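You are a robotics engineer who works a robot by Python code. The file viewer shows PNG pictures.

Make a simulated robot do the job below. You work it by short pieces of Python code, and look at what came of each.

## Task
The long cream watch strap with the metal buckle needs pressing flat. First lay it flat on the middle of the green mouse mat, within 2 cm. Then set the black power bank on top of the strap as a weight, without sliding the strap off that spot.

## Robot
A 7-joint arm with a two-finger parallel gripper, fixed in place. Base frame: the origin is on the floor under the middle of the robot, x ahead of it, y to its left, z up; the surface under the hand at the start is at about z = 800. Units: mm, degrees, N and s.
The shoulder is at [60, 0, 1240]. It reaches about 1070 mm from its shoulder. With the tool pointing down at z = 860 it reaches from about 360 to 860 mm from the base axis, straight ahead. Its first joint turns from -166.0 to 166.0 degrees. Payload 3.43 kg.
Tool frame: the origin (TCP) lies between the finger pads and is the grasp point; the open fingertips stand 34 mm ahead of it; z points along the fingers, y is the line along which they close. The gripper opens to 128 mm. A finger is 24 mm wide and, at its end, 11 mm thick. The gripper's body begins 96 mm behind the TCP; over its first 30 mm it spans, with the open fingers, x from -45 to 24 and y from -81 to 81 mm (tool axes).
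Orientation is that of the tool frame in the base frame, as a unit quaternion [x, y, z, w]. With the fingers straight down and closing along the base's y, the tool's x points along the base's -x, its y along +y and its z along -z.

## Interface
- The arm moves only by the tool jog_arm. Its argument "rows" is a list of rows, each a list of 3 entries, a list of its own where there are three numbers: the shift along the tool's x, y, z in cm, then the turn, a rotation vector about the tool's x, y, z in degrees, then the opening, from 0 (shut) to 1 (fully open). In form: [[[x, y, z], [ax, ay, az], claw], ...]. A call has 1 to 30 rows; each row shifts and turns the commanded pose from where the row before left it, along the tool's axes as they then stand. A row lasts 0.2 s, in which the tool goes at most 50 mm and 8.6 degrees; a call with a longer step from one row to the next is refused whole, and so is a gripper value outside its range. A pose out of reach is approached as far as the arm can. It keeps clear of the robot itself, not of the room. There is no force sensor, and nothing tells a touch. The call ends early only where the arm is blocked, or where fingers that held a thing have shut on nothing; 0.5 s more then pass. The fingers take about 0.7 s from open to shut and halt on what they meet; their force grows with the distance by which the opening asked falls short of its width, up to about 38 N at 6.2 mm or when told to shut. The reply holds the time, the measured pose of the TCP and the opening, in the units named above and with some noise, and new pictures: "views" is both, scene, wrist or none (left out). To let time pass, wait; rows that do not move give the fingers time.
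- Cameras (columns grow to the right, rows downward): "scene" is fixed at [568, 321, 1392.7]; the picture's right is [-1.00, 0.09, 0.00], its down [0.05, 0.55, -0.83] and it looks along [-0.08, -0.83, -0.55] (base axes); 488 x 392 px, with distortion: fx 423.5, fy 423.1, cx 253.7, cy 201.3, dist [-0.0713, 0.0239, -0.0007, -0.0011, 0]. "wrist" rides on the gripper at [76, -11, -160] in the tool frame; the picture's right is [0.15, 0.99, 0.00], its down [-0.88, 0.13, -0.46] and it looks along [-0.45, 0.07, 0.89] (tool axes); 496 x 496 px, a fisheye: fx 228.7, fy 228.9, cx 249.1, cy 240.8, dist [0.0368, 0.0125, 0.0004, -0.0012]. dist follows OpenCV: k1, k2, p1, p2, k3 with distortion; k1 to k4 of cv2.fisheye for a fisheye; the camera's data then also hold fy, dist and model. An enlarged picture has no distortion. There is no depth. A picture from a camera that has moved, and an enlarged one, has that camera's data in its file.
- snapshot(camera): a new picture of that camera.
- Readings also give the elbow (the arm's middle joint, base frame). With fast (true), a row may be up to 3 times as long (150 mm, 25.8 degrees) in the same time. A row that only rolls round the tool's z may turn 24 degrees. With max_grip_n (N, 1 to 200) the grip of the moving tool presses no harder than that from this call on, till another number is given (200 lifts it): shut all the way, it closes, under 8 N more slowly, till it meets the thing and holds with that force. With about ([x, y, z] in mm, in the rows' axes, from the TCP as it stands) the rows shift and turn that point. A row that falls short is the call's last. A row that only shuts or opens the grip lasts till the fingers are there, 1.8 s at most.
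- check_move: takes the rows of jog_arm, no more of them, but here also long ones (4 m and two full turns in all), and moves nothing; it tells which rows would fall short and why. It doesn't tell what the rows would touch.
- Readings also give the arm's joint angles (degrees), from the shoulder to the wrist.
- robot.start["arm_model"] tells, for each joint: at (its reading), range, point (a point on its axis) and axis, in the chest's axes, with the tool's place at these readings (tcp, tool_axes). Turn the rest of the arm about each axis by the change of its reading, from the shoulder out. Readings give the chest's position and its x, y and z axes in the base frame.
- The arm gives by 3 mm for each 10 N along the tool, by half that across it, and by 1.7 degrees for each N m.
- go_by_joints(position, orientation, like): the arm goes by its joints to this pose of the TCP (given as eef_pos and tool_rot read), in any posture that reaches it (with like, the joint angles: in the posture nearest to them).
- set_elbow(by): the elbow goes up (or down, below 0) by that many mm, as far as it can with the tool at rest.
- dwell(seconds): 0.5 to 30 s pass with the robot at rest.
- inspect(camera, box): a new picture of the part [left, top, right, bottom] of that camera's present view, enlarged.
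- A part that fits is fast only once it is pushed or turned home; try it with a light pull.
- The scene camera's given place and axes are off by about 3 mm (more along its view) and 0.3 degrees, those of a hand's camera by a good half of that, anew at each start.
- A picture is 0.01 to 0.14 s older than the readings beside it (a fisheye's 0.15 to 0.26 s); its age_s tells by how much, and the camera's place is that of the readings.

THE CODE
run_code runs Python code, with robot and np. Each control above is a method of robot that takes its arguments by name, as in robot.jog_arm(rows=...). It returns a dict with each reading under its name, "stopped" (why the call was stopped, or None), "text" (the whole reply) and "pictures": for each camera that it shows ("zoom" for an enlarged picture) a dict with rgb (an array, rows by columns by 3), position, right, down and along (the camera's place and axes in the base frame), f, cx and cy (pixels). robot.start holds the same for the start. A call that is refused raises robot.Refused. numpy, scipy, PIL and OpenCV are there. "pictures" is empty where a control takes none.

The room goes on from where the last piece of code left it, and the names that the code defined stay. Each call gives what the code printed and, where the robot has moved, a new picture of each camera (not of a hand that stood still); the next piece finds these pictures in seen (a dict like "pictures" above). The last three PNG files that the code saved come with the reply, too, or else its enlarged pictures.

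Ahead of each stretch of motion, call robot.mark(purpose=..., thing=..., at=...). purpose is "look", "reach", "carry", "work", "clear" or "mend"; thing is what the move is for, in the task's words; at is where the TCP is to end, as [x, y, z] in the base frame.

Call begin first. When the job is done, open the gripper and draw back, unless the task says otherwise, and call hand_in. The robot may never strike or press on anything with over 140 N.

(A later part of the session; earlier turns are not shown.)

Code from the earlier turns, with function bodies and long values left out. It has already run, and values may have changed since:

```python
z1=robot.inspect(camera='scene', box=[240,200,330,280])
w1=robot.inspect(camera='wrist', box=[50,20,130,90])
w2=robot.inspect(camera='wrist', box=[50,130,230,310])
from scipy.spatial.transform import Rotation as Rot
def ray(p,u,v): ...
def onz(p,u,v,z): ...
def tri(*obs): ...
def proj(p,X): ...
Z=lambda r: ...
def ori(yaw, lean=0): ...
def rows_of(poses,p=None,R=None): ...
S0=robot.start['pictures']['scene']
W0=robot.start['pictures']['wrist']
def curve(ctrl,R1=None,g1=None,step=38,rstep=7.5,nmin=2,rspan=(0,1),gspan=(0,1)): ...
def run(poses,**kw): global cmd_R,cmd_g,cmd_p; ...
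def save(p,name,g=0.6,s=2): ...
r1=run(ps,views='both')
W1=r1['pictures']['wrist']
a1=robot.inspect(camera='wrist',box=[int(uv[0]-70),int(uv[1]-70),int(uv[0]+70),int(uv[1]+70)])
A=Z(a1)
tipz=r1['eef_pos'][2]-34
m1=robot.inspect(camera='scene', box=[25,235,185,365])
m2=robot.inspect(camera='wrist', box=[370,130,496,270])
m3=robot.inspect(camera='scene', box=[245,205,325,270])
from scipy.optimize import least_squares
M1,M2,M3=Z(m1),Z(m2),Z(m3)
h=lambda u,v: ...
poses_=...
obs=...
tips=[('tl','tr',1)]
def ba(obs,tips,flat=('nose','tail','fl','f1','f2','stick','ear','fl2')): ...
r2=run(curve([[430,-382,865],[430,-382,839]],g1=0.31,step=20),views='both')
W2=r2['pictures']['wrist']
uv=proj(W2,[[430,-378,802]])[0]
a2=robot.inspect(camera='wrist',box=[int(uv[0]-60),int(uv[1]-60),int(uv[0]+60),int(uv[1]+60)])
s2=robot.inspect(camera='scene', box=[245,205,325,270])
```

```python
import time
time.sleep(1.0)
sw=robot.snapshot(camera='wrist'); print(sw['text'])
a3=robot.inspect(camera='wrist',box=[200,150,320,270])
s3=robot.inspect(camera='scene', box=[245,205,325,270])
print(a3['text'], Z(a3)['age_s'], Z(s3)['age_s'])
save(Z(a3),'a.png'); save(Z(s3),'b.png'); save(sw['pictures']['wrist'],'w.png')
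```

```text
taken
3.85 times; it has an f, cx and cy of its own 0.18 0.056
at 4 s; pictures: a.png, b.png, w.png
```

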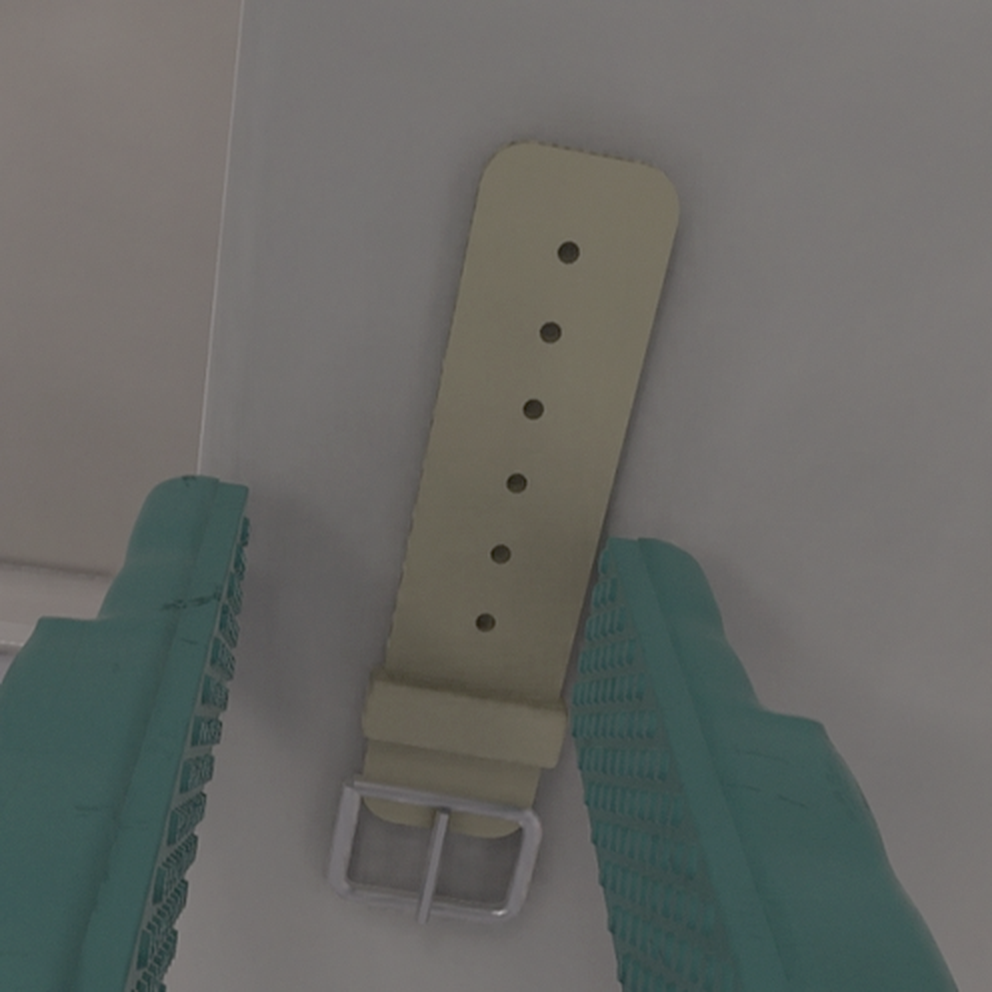

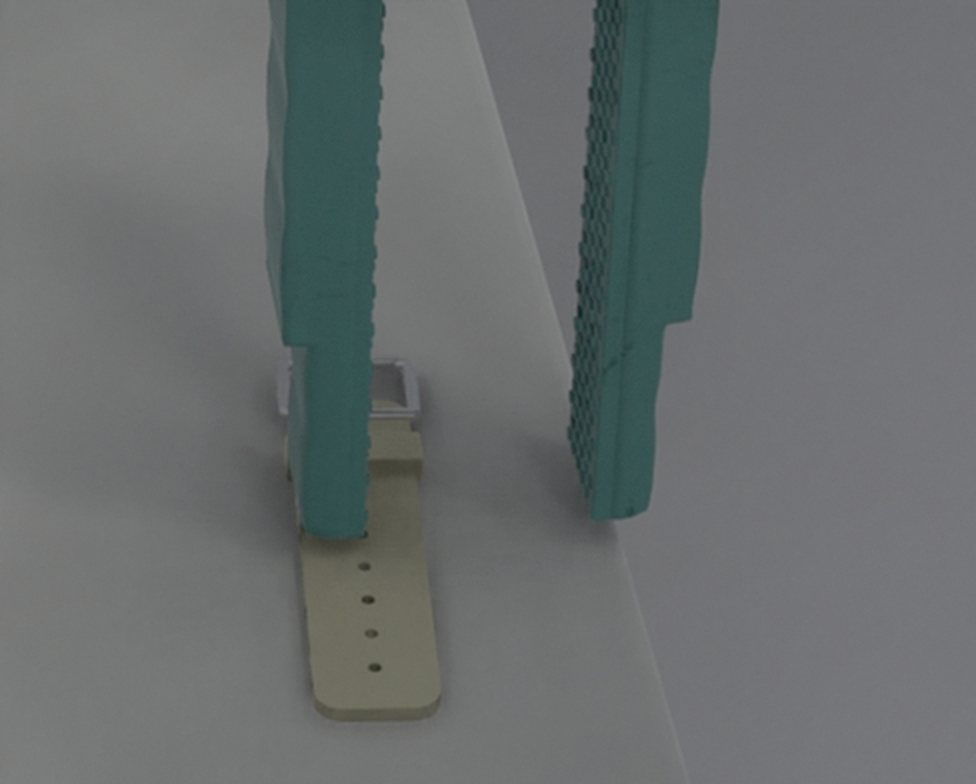

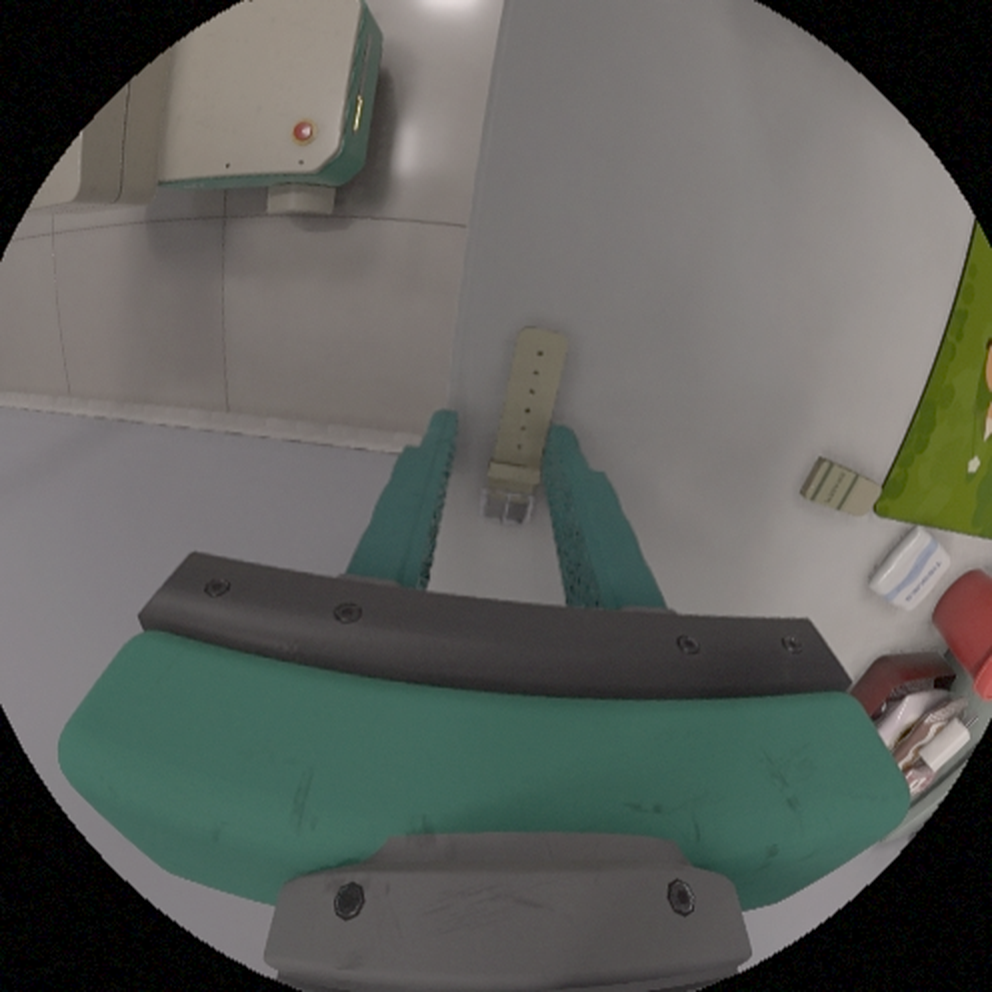

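```python
r3=robot.dwell(seconds=0.5); print(r3['text'])
a3=robot.inspect(camera='wrist',box=[200,150,320,270])
s3=robot.inspect(camera='scene', box=[245,205,325,270])
save(Z(a3),'a.png'); save(Z(s3),'b.png')
```

```text
time_s: 5.0
eef_pos: [428.6, -383.9, 840.1]
tool_rot: [0.708, 0.706, 0.0, 0.002]
finger_gap: 39.9
joint angles: [96.3, 82.1, -103.9, 107.7, -102.2, 79.4, -76.4]
elbow: [50.9, -433.0, 1172.0]
chest position: [59.4, -0.5, 1240.1]
chest axes: [[1.0, -0.0002, 0.0002], [0.0002, 1.0, 0.0], [-0.0002, 0.0, 1.0]]
at 5 s; pictures: scene, wrist, a.png, b.png
```

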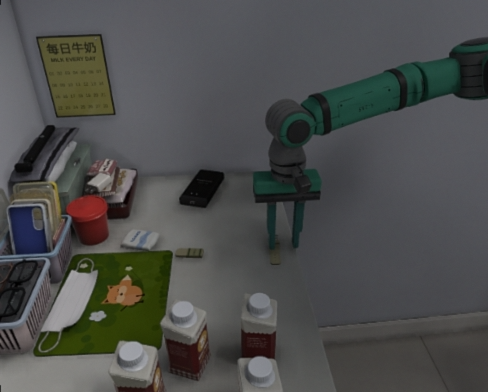

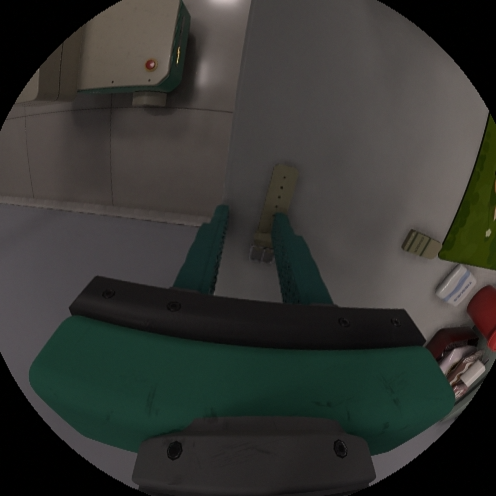

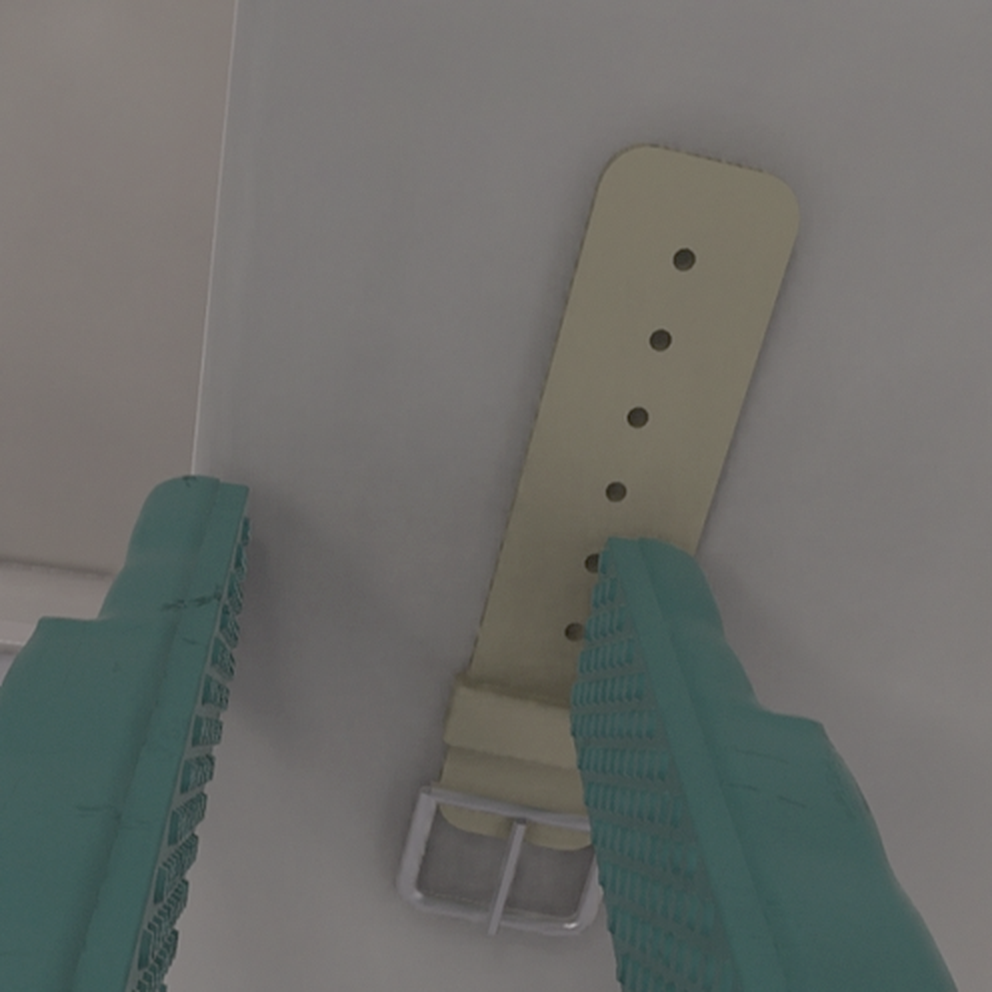

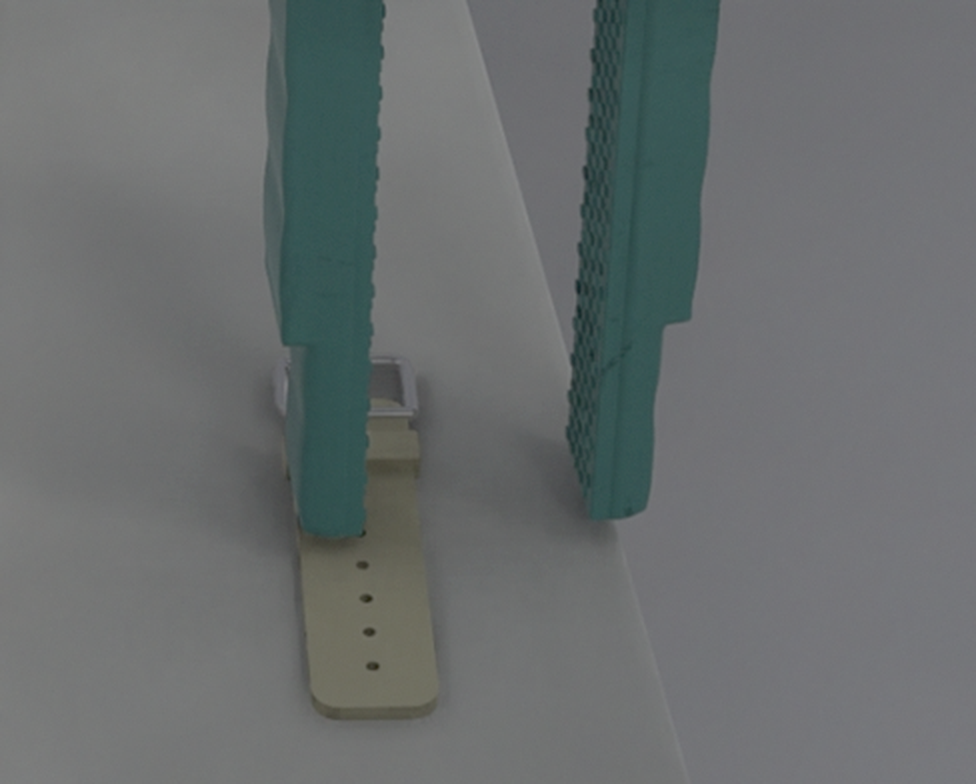

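```python
A3,S3=Z(a3),Z(s3)
poses_[2]=(np.array(r3['eef_pos']),Rot.from_quat(r3['tool_rot']))
print(A3['position'],A3['position']-poses_[2][0])
obs2=obs+[
('n6',2,A3,*h(684,259.5)),('n6','s',S3,*h(373,666)),
('n5',2,A3,*h(660.5,340)),('n5','s',S3,*h(369.5,632)),
('n4',2,A3,*h(638,417.5)),('n4','s',S3,*h(366,598)),
('n3',2,A3,*h(616,491.5)),('n3','s',S3,*h(362.5,565)),
('tl2',2,A3,*h(249,487)),('tr2',2,A3,*h(609,538)),('tl2','s',S3,*h(590,518)),('tr2','s',S3,*h(362,535)),
('tong',2,A3,*h(493,934)),('tong',2,A3,*h(493,934)),
][:-2]
fx,xs=ba(obs2,[('tl','tr',1),('tl2','tr2',2)])
Af=fx(2,A3); Sf=fx('s',S3)
for z in (801.5,):
  for n,(u,v) in dict(end=(707,159),h6=(684,259.5),h1=(574,632),kl=(456,683),buck=(493,930)).items(): print(n,onz(Af,*h(u,v),z))
e=onz(Sf,*h(372,706),801.5); print('end top',e, 'thickness px->mm', (proj(Sf,e-[0,0,1])-proj(Sf,e))*2)
```

```text
[ 415.9 -305.9  999.5] [-12.7  78.  159.4]
cost 10.459685939310866 cam [-3.11, 3.33, 3.62, -0.21, 0.14, -0.21, 0.46, -0.75, 0.9, 0.1, 0.06, -0.01, 0.01, -0.25, -0.12, 0.01, -0.02, -0.0, -0.2, 0.24, -0.02, 0.04, 0.11, 0.02, 0.29, -0.09, 0.03, -0.0, -0.06, -0.01]
c1 [ 625.9 -109.   922.6] [1.4 1.6 3.2]
c2 [ 510.8 -114.4  924. ] [1.2 1.5 3.2]
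c3 [690.3 -40.4 924.6] [1.6 1.3 2.5]
ear [ 795.5 -250.7  801.3] [1.4 1.3 1.1]
f1 [ 717.6 -267.2  801.4] [1.1 1.1 1.1]
f2 [ 718.  -250.4  801.3] [1.1 1.1 1.1]
fl [ 756.8 -345.5  801.4] [1.3 1.4 1.1]
fl2 [ 852.4 -361.6  801.4] [1.6 1.6 1.1]
h1 [ 429.1 -389.9  801.3] [0.5 1.2 0.8]
h6 [ 429.  -344.5  801.3] [0.5 1.1 0.8]
n3 [ 449.8 -367.4  802.7] [0.5 1.1 0.8]
n4 [ 450.5 -358.4  802.7] [0.5 1.1 0.8]
n5 [ 451.1 -349.4  802.6] [0.5 1.1 0.8]
n6 [ 451.8 -340.3  802.7] [0.5 1.1 0.8]
nose [ 760.3 -272.5  801.4] [1.3 1.2 1.1]
stick [ 755.2 -229.2  801.4] [1.3 1.1 1.1]
tail [ 755.8 -327.1  801.4] [1.3 1.4 1.1]
tl [ 405.  -365.2  855.6] [0.5 1.1 0.6]
tl2 [ 407.8 -371.8  806.5] [0.5 1.1 0.7]
tr [ 457.2 -365.2  855.4] [0.5 1.1 0.6]
tr2 [ 449.5 -371.9  806.2] [0.5 1.1 0.6]
end [ 452.2 -329.8  801.5]
h6 [ 452.  -340.5  801.5]
h1 [ 448.5 -386.   801.5]
kl [ 435.4 -394.8  801.5]
buck [ 446.  -429.7  801.5]
end top [ 453.3 -331.3  801.5] thickness px->mm [[-0.2  4.3]]
at 5 s; pictures: none, as the robot has not moved
```

```python
robot.mark(purpose='reach',thing='long cream watch strap',at=[450,-378.5,833.3])
Rg=ori(85.8)
ps=[([438,-380.5,840],ori(88.3),0.33),([447,-379,839.5],ori(86.4),0.35),([450,-378.5,836.5],Rg,0.35),([450,-378.5,833.3],Rg,0.35)]
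r4=run(ps)
a4=robot.inspect(camera='wrist',box=[195,150,315,270])
s4=robot.inspect(camera='scene', box=[240,210,320,275])
save(Z(a4),'a.png'); save(Z(s4),'b.png')
```

```text
time_s: 6.0
eef_pos: [448.7, -379.1, 834.0]
tool_rot: [0.733, 0.68, -0.001, 0.002]
finger_gap: 44.9
joint angles: [93.5, 81.3, -103.6, 105.2, -102.3, 79.5, -71.7]
elbow: [75.0, -432.3, 1166.4]
joints allow a turn about the tool's z of: [260.0, -100.0]
chest position: [59.5, -0.5, 1240.0]
chest axes: [[1.0, -0.0002, 0.0001], [0.0002, 1.0, 0.0001], [-0.0001, -0.0001, 1.0]]
stopped None cmd [ 450.  -378.5  833.3] err [-1.3 -0.6  0.7] [-0.1 -0.2  0.1]
at 6 s; pictures: scene, wrist, a.png, b.png
```

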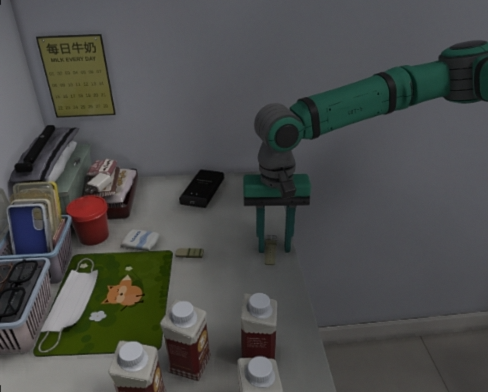

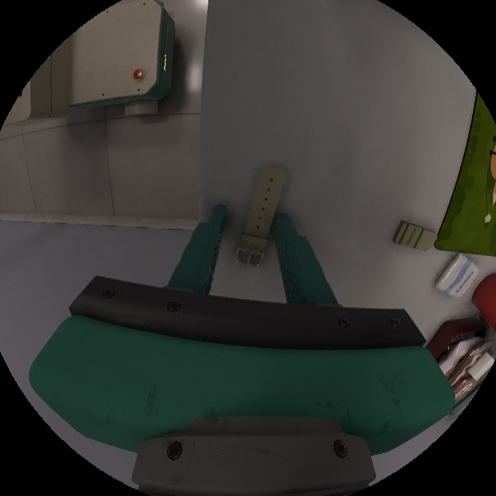

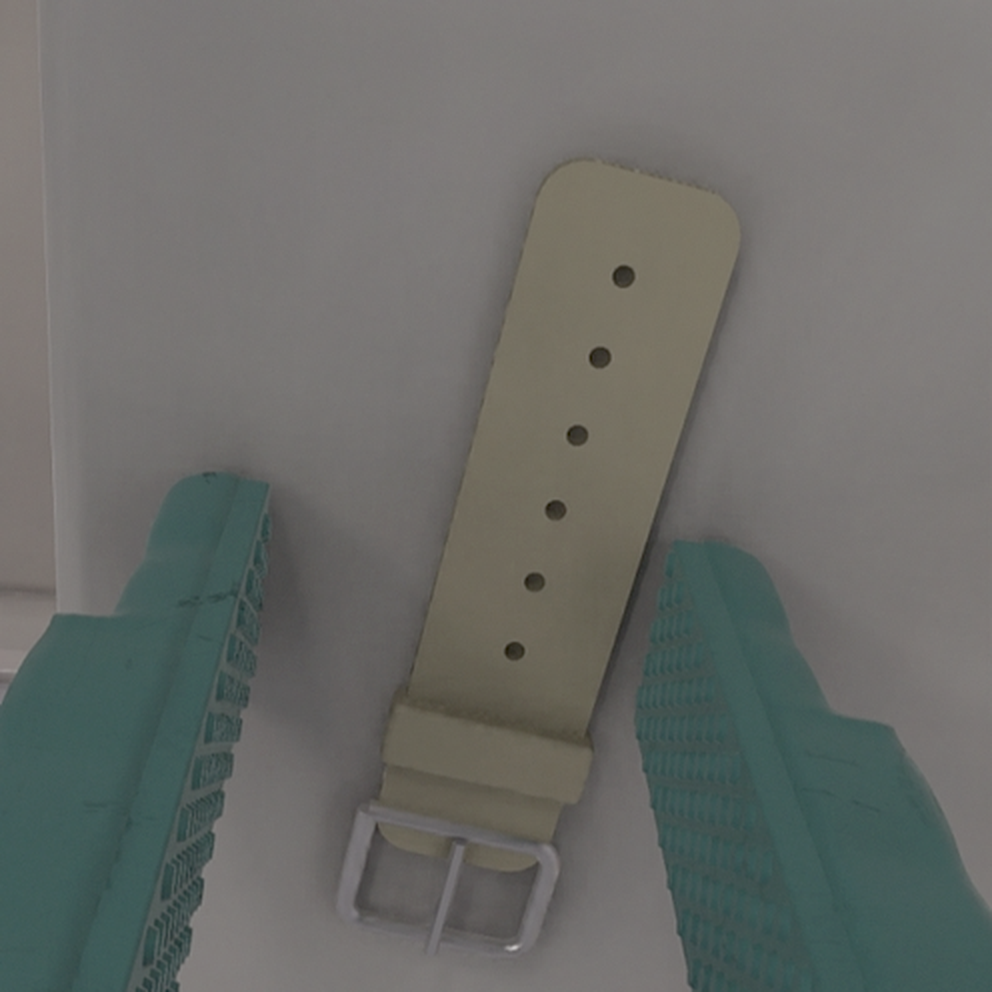

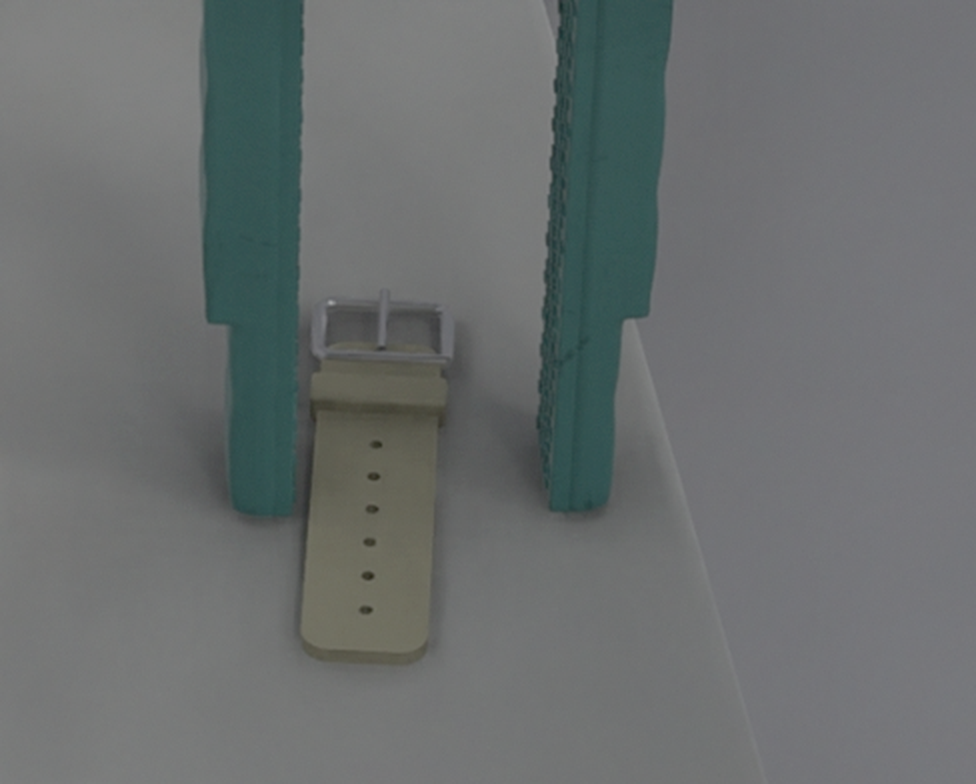

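```python
A4,S4=Z(a4),Z(s4)
poses_[3]=(np.array(r4['eef_pos']),Rot.from_quat(r4['tool_rot']))
print(A4['position'],A4['position']-poses_[3][0],A4['age_s'],S4['age_s'])
obs3=obs2+[
('m6',3,A4,*h(623.5,276.5)),('m6','s',S4,*h(366,610)),
('m4',3,A4,*h(577.5,435)),('m4','s',S4,*h(370,542)),
('m3',3,A4,*h(555.5,510)),('m3','s',S4,*h(372,509)),
('m1',3,A4,*h(514.5,651)),('m1','s',S4,*h(376,444.5)),
('tl3',3,A4,*h(269,483)),('tr3',3,A4,*h(672,541)),('tl3','s',S4,*h(550,510)),('tr3','s',S4,*h(293,514)),
]
fx,xs=ba(obs3,[('tl','tr',1),('tl2','tr2',2),('tl3','tr3',3)])
Af=fx(3,A4)
for n,(u,v) in dict(end=(647,174),kl=(398,703),kr=(590,738),buck=(430,947)).items(): print(n,onz(Af,*h(u,v),803))
```

```text
[ 442.8 -303.9  993.4] [ -5.9  75.2 159.4] 0.196 0.038
cost 12.320929427424872 cam [-3.03, 3.05, 3.34, -0.23, 0.15, -0.22, 0.57, -0.83, 0.92, 0.11, 0.07, -0.02, 0.01, -0.28, -0.09, 0.01, -0.02, -0.01, -0.17, 0.07, 0.21, 0.04, 0.09, 0.01, 0.33, -0.3, 0.28, -0.01, -0.07, -0.02, -0.08, 0.42, -0.49, 0.01, 0.03, 0.03]
c1 [ 625.7 -109.1  922.8] [1.3 1.6 3.1]
c2 [ 510.7 -114.5  924.2] [1.2 1.5 3.2]
c3 [690.1 -40.6 924.8] [1.6 1.3 2.5]
ear [ 795.2 -250.8  801.7] [1.3 1.2 1.1]
f1 [ 717.3 -267.2  801.7] [1.  1.1 1.1]
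f2 [ 717.8 -250.5  801.7] [1.  1.1 1.1]
fl [ 756.5 -345.5  801.7] [1.2 1.4 1.1]
fl2 [ 852.  -361.6  801.7] [1.5 1.6 1.1]
h1 [ 429.1 -389.9  801.7] [0.4 1.2 0.7]
h6 [ 428.9 -344.5  801.6] [0.4 1.  0.7]
m1 [ 455.7 -385.3  802.9] [0.4 1.2 0.8]
m3 [ 458.8 -367.8  802.6] [0.4 1.1 0.8]
m4 [ 460.4 -359.   802.5] [0.4 1.1 0.7]
m6 [ 463.4 -341.6  802.2] [0.4 1.  0.7]
n3 [ 449.7 -367.5  803. ] [0.4 1.1 0.7]
n4 [ 450.4 -358.5  803.1] [0.4 1.  0.7]
n5 [ 451.  -349.4  803. ] [0.4 1.  0.7]
n6 [ 451.7 -340.4  803. ] [0.4 1.  0.7]
nose [ 760.  -272.6  801.7] [1.2 1.2 1.1]
stick [ 754.9 -229.3  801.7] [1.2 1.1 1.1]
tail [ 755.5 -327.1  801.7] [1.2 1.4 1.1]
tl [ 405.  -365.3  855.9] [0.5 1.1 0.6]
tl2 [ 407.8 -371.8  806.8] [0.4 1.1 0.6]
tl3 [ 426.3 -368.   799.7] [0.4 1.1 0.6]
tr [ 457.1 -365.2  855.7] [0.4 1.1 0.6]
tr2 [ 449.5 -371.9  806.5] [0.4 1.1 0.6]
tr3 [ 472.7 -371.5  799.7] [0.4 1.1 0.6]
end [ 464.5 -330.9  803. ]
kl [ 442.5 -392.9  803. ]
kr [ 465.7 -395.9  803. ]
buck [ 448.6 -427.   803. ]
at 6 s; pictures: none, as the robot has not moved
```

```python
robot.mark(purpose='reach',thing='long cream watch strap',at=[457.7,-378,833.6])
Rg=ori(80)
ps=[([454,-378.2,833.6],ori(83),0.32),([457.7,-378,833.6],Rg,0.27),([457.7,-378,833.6],Rg,0.0)]
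r5=run(ps,max_grip_n=14)
a5=robot.inspect(camera='wrist',box=[195,150,315,270])
s5=robot.inspect(camera='scene', box=[235,210,315,275])
save(Z(a5),'a.png'); save(Z(s5),'b.png')
```

```text
time_s: 8.5
eef_pos: [456.4, -378.0, 833.8]
tool_rot: [0.767, 0.642, 0.0, 0.0]
finger_gap: 21.4
joint angles: [92.7, 80.9, -103.1, 104.3, -102.3, 79.9, -66.1]
elbow: [78.0, -431.4, 1162.1]
joints allow a turn about the tool's z of: [250.0, -100.0]
chest position: [59.5, -0.5, 1240.0]
chest axes: [[1.0, -0.0002, 0.0001], [0.0002, 1.0, 0.0001], [-0.0001, -0.0001, 1.0]]
stopped None cmd [ 457.7 -378.   833.6] err [-1.3  0.   0.2] [0.  0.  0.1]
at 8 s; pictures: scene, wrist, a.png, b.png
```

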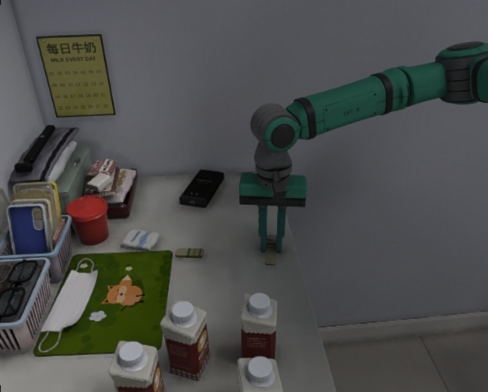

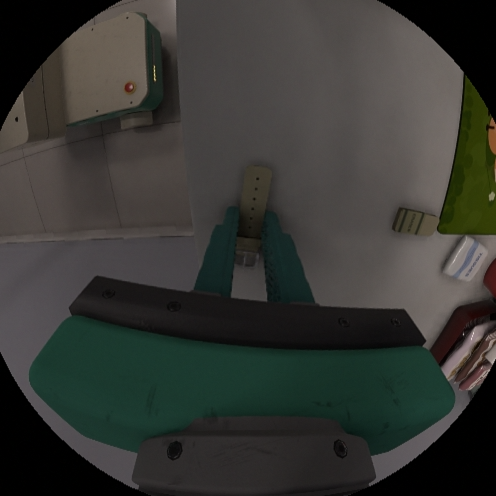

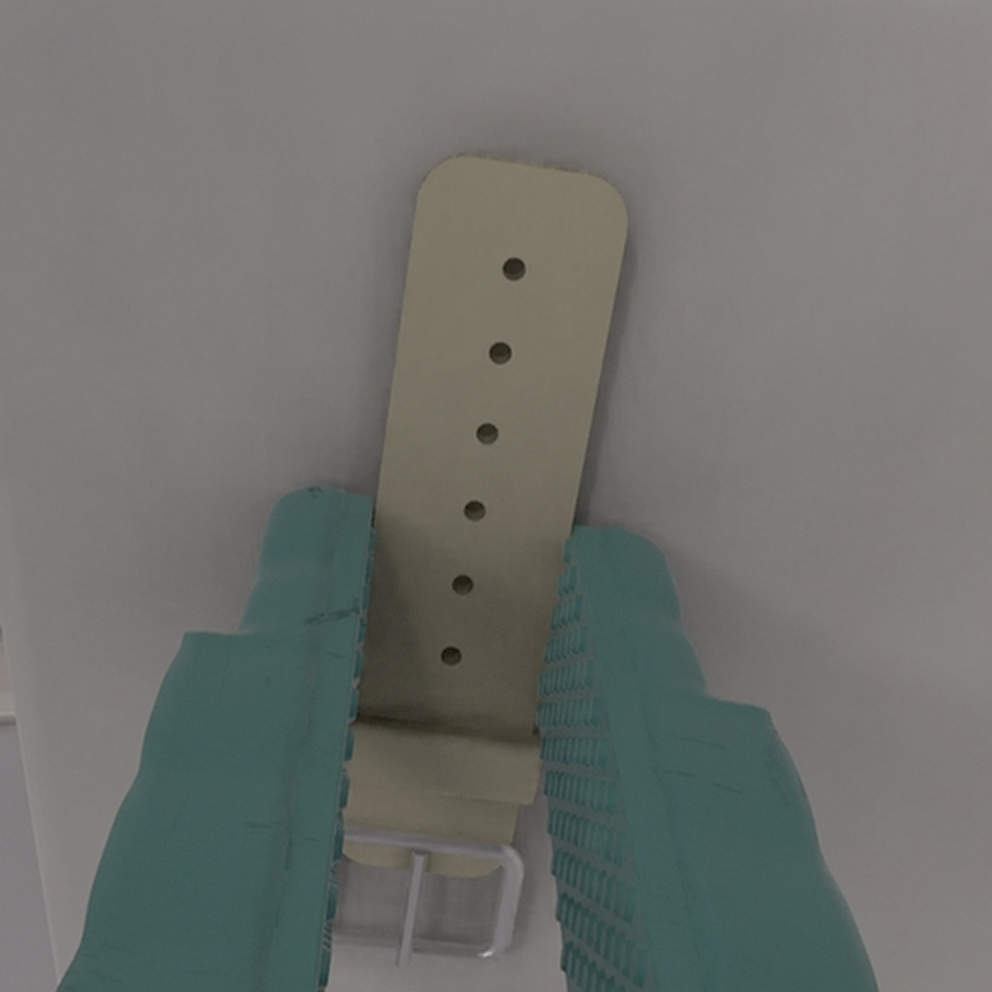

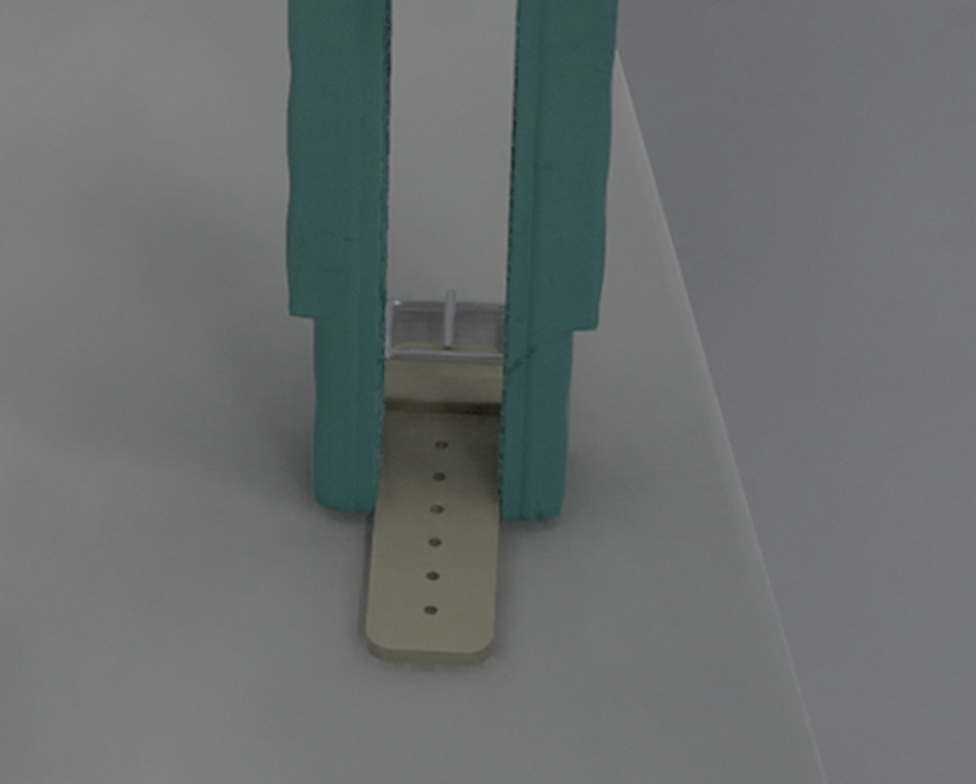

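```python
Mf=fx('s',M1)
E=[[(340,115),(870,91)],[(897,125),(829,645)],[(90,724),(540,696)],[(295,147),(64,695)]]
Ls=[np.cross(*[np.r_[onz(Mf,*h(u,v),802)[:2],1] for u,v in e]) for e in E]
C=[np.cross(Ls[i],Ls[(i+1)%4]) for i in range(4)]; C=np.array([c[:2]/c[2] for c in C]); print(C,C.mean(0))
matc=C.mean(0)
print('mask corner',tri((Mf,*h(455,207)),(fx(1,M2),*h(758,668))))
print([onz(Mf,*h(u,v),812) for u,v in [(455,207),(440,290),(395,380),(340,495),(290,538)]])
print('basket rim', [onz(Mf,*h(165,160),z) for z in (860,880,900)], 'base',onz(Mf,*h(170,420),800),onz(Mf,*h(240,280),800))
```

```text
[[ 667.9 -395.5]
 [ 674.3 -136.3]
 [ 887.7 -141.2]
 [ 883.6 -401. ]] [ 778.4 -268.5]
mask corner (array([ 814.9, -333.2,  814. ]), [0.3, 0.3])
[array([ 815.5, -335. ,  812. ]), array([ 812.1, -294.6,  812. ]), array([ 817.7, -255. ,  812. ]), array([ 823.5, -208.9,  812. ]), array([ 834.2, -193.6,  812. ])]
basket rim [array([ 892.9, -312.6,  860. ]), array([ 880.7, -288.8,  880. ]), array([ 868.4, -265.1,  900. ])] base [ 890.1 -256.3  800. ] [ 885.7 -318.7  800. ]
at 8 s; pictures: none, as the robot has not moved
```

```python
S0f=fx('s',S0)
print('cases',[onz(S0f,57,184,z) for z in (930,950,970)])
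ps=curve([[458,-378,915],[600,-330,915],[773,-268,905],[773,-268,848]],ori(89),step=36)
print(len(ps),robot.check_move(rows=rows_of(ps))['text']); print(np.array([p[0] for p in ps]))
robot.mark(purpose='carry',thing='long cream watch strap',at=[773,-268,836])
r6=run(ps,views='both')
a6=robot.inspect(camera='wrist',box=[190,110,370,290])
s6=robot.inspect(camera='scene', box=[60,250,160,330])
save(Z(a6),'a.png'); save(Z(s6),'b.png')
```

```text
cases [array([ 909.4, -485.5,  930. ]), array([ 894.6, -450.8,  950. ]), array([ 879.8, -416. ,  970. ])]
14 every row is in reach
[[ 458.2 -377.8  841. ]
 [ 465.1 -375.5  860.4]
 [ 486.3 -368.3  880.2]
 [ 515.7 -358.2  892.5]
 [ 546.7 -347.5  899.1]
 [ 578.2 -336.6  902.4]
 [ 609.8 -325.6  903.2]
 [ 641.3 -314.5  902.1]
 [ 672.8 -303.5  898.9]
 [ 703.9 -292.5  893.5]
 [ 734.4 -281.8  884.7]
 [ 759.7 -272.7  871.3]
 [ 771.9 -268.4  855.3]
 [ 773.  -268.   848. ]]
time_s: 11.7
eef_pos: [771.6, -268.6, 849.1]
tool_rot: [0.714, 0.7, -0.001, 0.0]
finger_gap: 21.4
joint angles: [45.2, 80.6, -94.7, 51.6, -94.6, 80.7, -81.7]
elbow: [389.1, -278.3, 1167.6]
joints allow a turn about the tool's z of: [250.0, -90.0]
chest position: [59.5, -0.4, 1240.0]
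chest axes: [[1.0, 0.0, 0.0], [0.0, 1.0, 0.0001], [0.0, -0.0001, 1.0]]
stopped None cmd [ 773. -268.  848.] err [-1.4 -0.6  1.1] [ 0.1 -0.1  0.1]
at 12 s; pictures: scene, wrist, a.png, b.png
```

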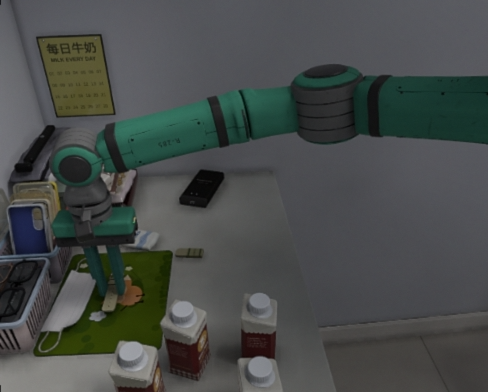

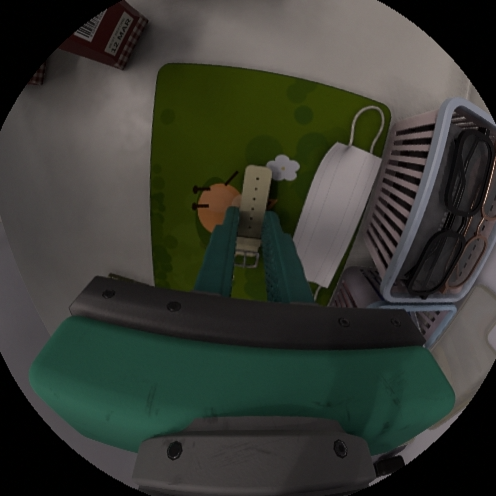

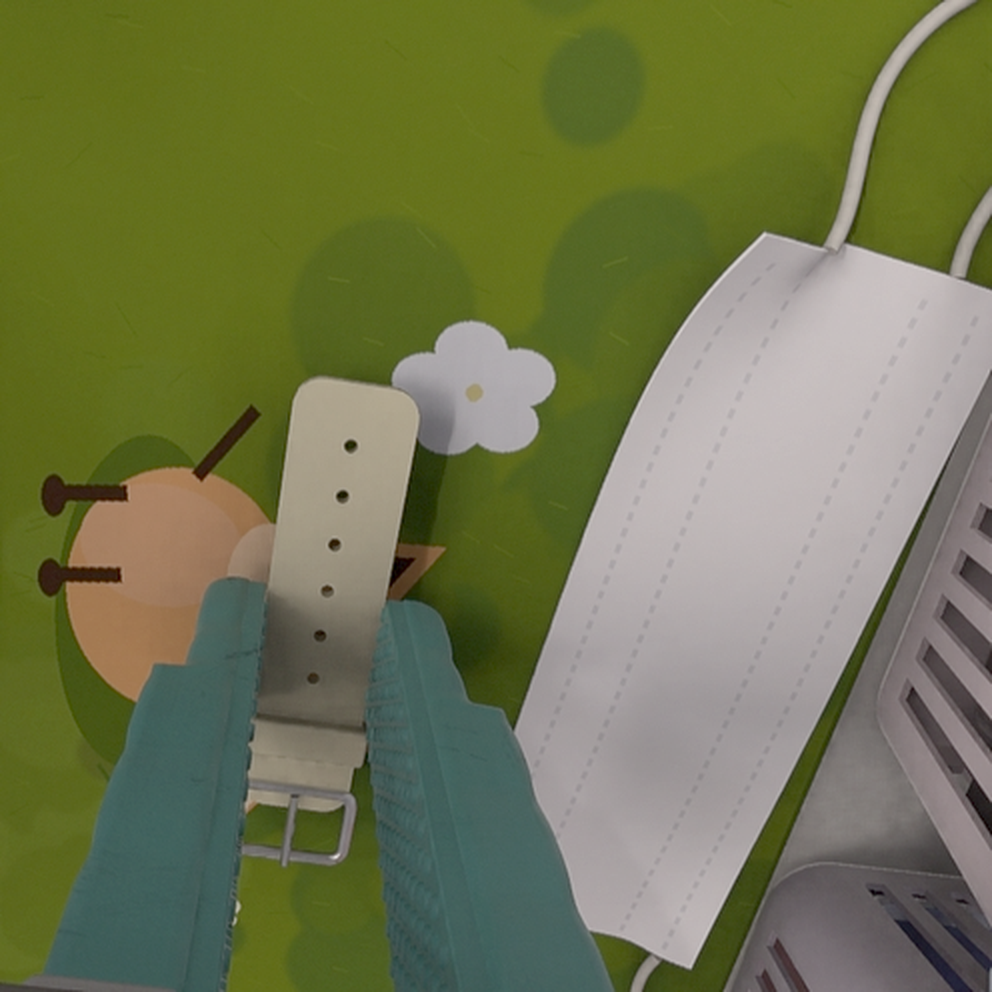

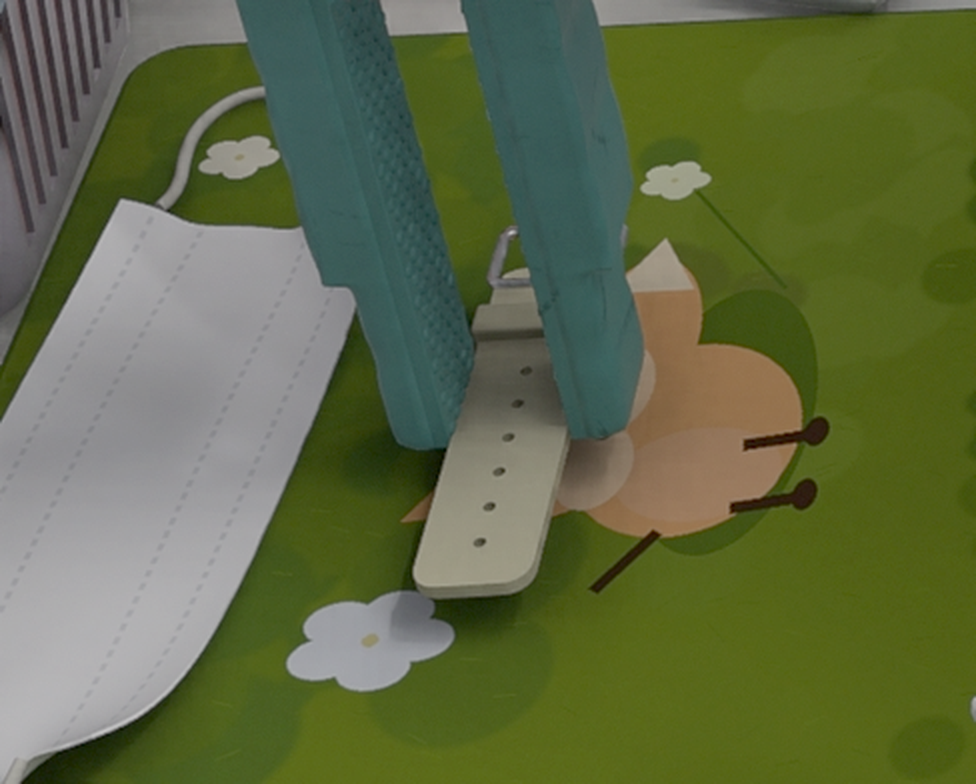

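```python
A6,S6=Z(a6),Z(s6)
poses_[4]=(np.array(r6['eef_pos']),Rot.from_quat(r6['tool_rot']))
print(A6['position']-poses_[4][0])
obs4=obs3+[
('f1',4,A6,*h(50,577)),('f2',4,A6,*h(53,495)),('stick',4,A6,*h(256,408)),('ear',4,A6,*h(446,547)),
('yf',4,A6,*h(474.5,392.5)),('yf','s',S6,*h(369,640)),
('p6',4,A6,*h(350.5,445.5)),('p6','s',S6,*h(479.5,542)),('p1',4,A6,*h(313.5,678.5)),('p1','s',S6,*h(526.5,371)),
]
fx,xs=ba(obs4,[('tl','tr',1),('tl2','tr2',2),('tl3','tr3',3)],flat=('nose','tail','fl','f1','f2','stick','ear','fl2','yf'))
Af=fx(4,A6); Mf=fx('s',M1); M2f=fx(1,M2)
Ls=[np.cross(*[np.r_[onz(Mf,*h(u,v),802)[:2],1] for u,v in e]) for e in E]
C=[np.cross(Ls[i],Ls[(i+1)%4]) for i in range(4)]; C=np.array([c[:2]/c[2] for c in C]); print(C,C.mean(0))
for z in (806,810,814,818):
    print(z,'wrist',[onz(Af,*h(u,v),z)[:2] for u,v in [(765,233),(650,380),(590,520),(515,730)]])
    print(z,'side ',[onz(M2f,*h(u,v),z)[:2] for u,v in [(990,365),(900,452),(810,555),(770,620)]])
```

```text
[ -8.8  74.2 158.7]
cost 22.18938350536895 cam [-3.28, 2.21, 3.5, -0.2, 0.08, -0.27, 0.73, -0.66, 0.93, 0.15, 0.05, 0.03, 0.11, -0.39, -0.12, 0.0, -0.06, -0.02, -0.23, -0.06, 0.24, 0.07, 0.06, -0.03, 0.32, -0.32, 0.31, -0.01, -0.07, -0.02, -0.11, 0.38, -0.45, 0.01, 0.03, 0.03, -0.0, 0.32, -0.08, -0.0, 0.06, 0.02]
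c1 [ 625.6 -109.2  923.4] [1.2 1.5 3.1]
c2 [ 510.8 -114.5  924.7] [1.2 1.5 3.2]
c3 [690.  -40.9 925.4] [1.4 1.3 2.5]
ear [ 795.6 -251.4  801.7] [0.6 0.8 0.9]
f1 [ 717.6 -267.8  801.7] [0.5 0.7 0.9]
f2 [ 717.9 -251.   801.7] [0.5 0.7 0.9]
fl [ 756.5 -346.1  801.7] [0.6 0.9 0.9]
fl2 [ 852.  -362.3  801.7] [0.9 1.  0.9]
h1 [ 429.  -389.9  801.6] [0.4 0.9 0.7]
h6 [ 428.9 -344.5  801.6] [0.4 0.8 0.7]
m1 [ 455.7 -385.2  803. ] [0.4 1.  0.8]
m3 [ 458.8 -367.7  802.7] [0.4 1.  0.7]
m4 [ 460.3 -359.   802.7] [0.4 0.9 0.7]
m6 [ 463.4 -341.5  802.3] [0.4 0.9 0.7]
n3 [ 449.6 -367.4  803.1] [0.4 0.9 0.7]
n4 [ 450.3 -358.4  803.2] [0.4 0.9 0.7]
n5 [ 451.  -349.4  803.1] [0.4 0.9 0.7]
n6 [ 451.7 -340.4  803.1] [0.4 0.9 0.7]
nose [ 760.  -273.2  801.7] [0.6 0.8 0.9]
p1 [ 773.  -277.   815.3] [0.6 0.9 1.2]
p6 [ 773.6 -231.2  815.8] [0.6 0.8 1.1]
stick [ 755.3 -229.8  801.7] [0.6 0.7 0.9]
tail [ 755.5 -327.7  801.7] [0.7 0.9 0.9]
tl [ 404.9 -365.3  855.9] [0.4 0.8 0.6]
tl2 [ 407.7 -371.8  806.8] [0.4 0.9 0.6]
tl3 [ 426.2 -367.9  799.7] [0.4 0.9 0.6]
tr [ 457.  -365.3  855.7] [0.4 0.8 0.6]
tr2 [ 449.5 -371.9  806.5] [0.4 0.9 0.6]
tr3 [ 472.7 -371.4  799.8] [0.4 0.9 0.6]
yf [ 795.4 -221.6  801.7] [0.6 0.8 0.9]
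[[ 667.7 -395.9]
 [ 674.3 -136.9]
 [ 887.9 -142.2]
 [ 883.5 -401.9]] [ 778.4 -269.2]
806 wrist [array([ 838.8, -188.8]), array([ 825.9, -214.7]), array([ 821.5, -241.3]), array([ 817. , -287.4])]
806 side  [array([ 816.4, -245.6]), array([ 812.9, -269.3]), array([ 813.3, -299.7]), array([ 818.9, -320. ])]
810 wrist [array([ 837.3, -188.9]), array([ 824.7, -214.3]), array([ 820.4, -240.3]), array([ 815.9, -285.6])]
810 side  [array([ 809.9, -246.5]), array([ 806.4, -269.8]), array([ 806.8, -299.7]), array([ 812.3, -319.7])]
814 wrist [array([ 835.8, -189. ]), array([ 823.4, -213.9]), array([ 819.2, -239.4]), array([ 814.8, -283.7])]
814 side  [array([ 803.4, -247.4]), array([ 800. , -270.3]), array([ 800.3, -299.7]), array([ 805.7, -319.3])]
818 wrist [array([ 834.2, -189.1]), array([ 822.1, -213.5]), array([ 818. , -238.4]), array([ 813.7, -281.8])]
818 side  [array([ 796.8, -248.3]), array([ 793.5, -270.8]), array([ 793.8, -299.6]), array([ 799.2, -319. ])]
at 12 s; pictures: none, as the robot has not moved
```

```python
robot.mark(purpose='carry',thing='long cream watch strap',at=[773.5,-268.3,835.4])
R89=ori(89)
r7=run([([773.3,-268.2,842],R89,0),([773.5,-268.3,837.5],R89,0),([773.5,-268.3,835.4],R89,0)])
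assert r7['stopped'] is None and r7['finger_gap']>18
robot.mark(purpose='clear',thing='long cream watch strap',at=[773.5,-268.3,835.4])
r8=run([([773.5,-268.3,835.4],R89,0.33)])
a8=robot.inspect(camera='wrist',box=[195,150,315,270])
s8=robot.inspect(camera='scene', box=[60,250,160,330])
p8=robot.inspect(camera='scene', box=[160,155,242,221])
save(Z(a8),'a.png'); save(Z(s8),'b.png'); save(Z(p8),'c.png',g=0.5)
```

```text
time_s: 12.5
eef_pos: [773.1, -268.9, 835.2]
tool_rot: [0.714, 0.7, -0.002, 0.001]
finger_gap: 21.4
joint angles: [44.7, 79.8, -95.0, 50.6, -95.0, 79.8, -82.1]
elbow: [388.8, -271.6, 1158.5]
joints allow a turn about the tool's z of: [250.0, -90.0]
chest position: [59.5, -0.4, 1240.0]
chest axes: [[1.0, 0.0, 0.0001], [0.0, 1.0, 0.0001], [-0.0001, -0.0001, 1.0]]
stopped None cmd [ 773.5 -268.3  835.4] err [-0.4 -0.6 -0.2] [ 0.1 -0.2  0.1]
time_s: 13.1
eef_pos: [773.4, -269.2, 835.2]
tool_rot: [0.714, 0.7, -0.002, 0.002]
finger_gap: 41.9
joint angles: [44.8, 79.8, -95.0, 50.6, -95.0, 79.7, -82.1]
elbow: [388.8, -271.6, 1158.5]
joints allow a turn about the tool's z of: [250.0, -90.0]
chest position: [59.5, -0.4, 1240.0]
chest axes: [[1.0, 0.0, 0.0001], [0.0, 1.0, 0.0001], [-0.0001, -0.0001, 1.0]]
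stopped None cmd [ 773.5 -268.3  835.4] err [-0.1 -0.9 -0.2] [-0.  -0.3  0.1]
at 13 s; pictures: scene, wrist, a.png, b.png, c.png
```

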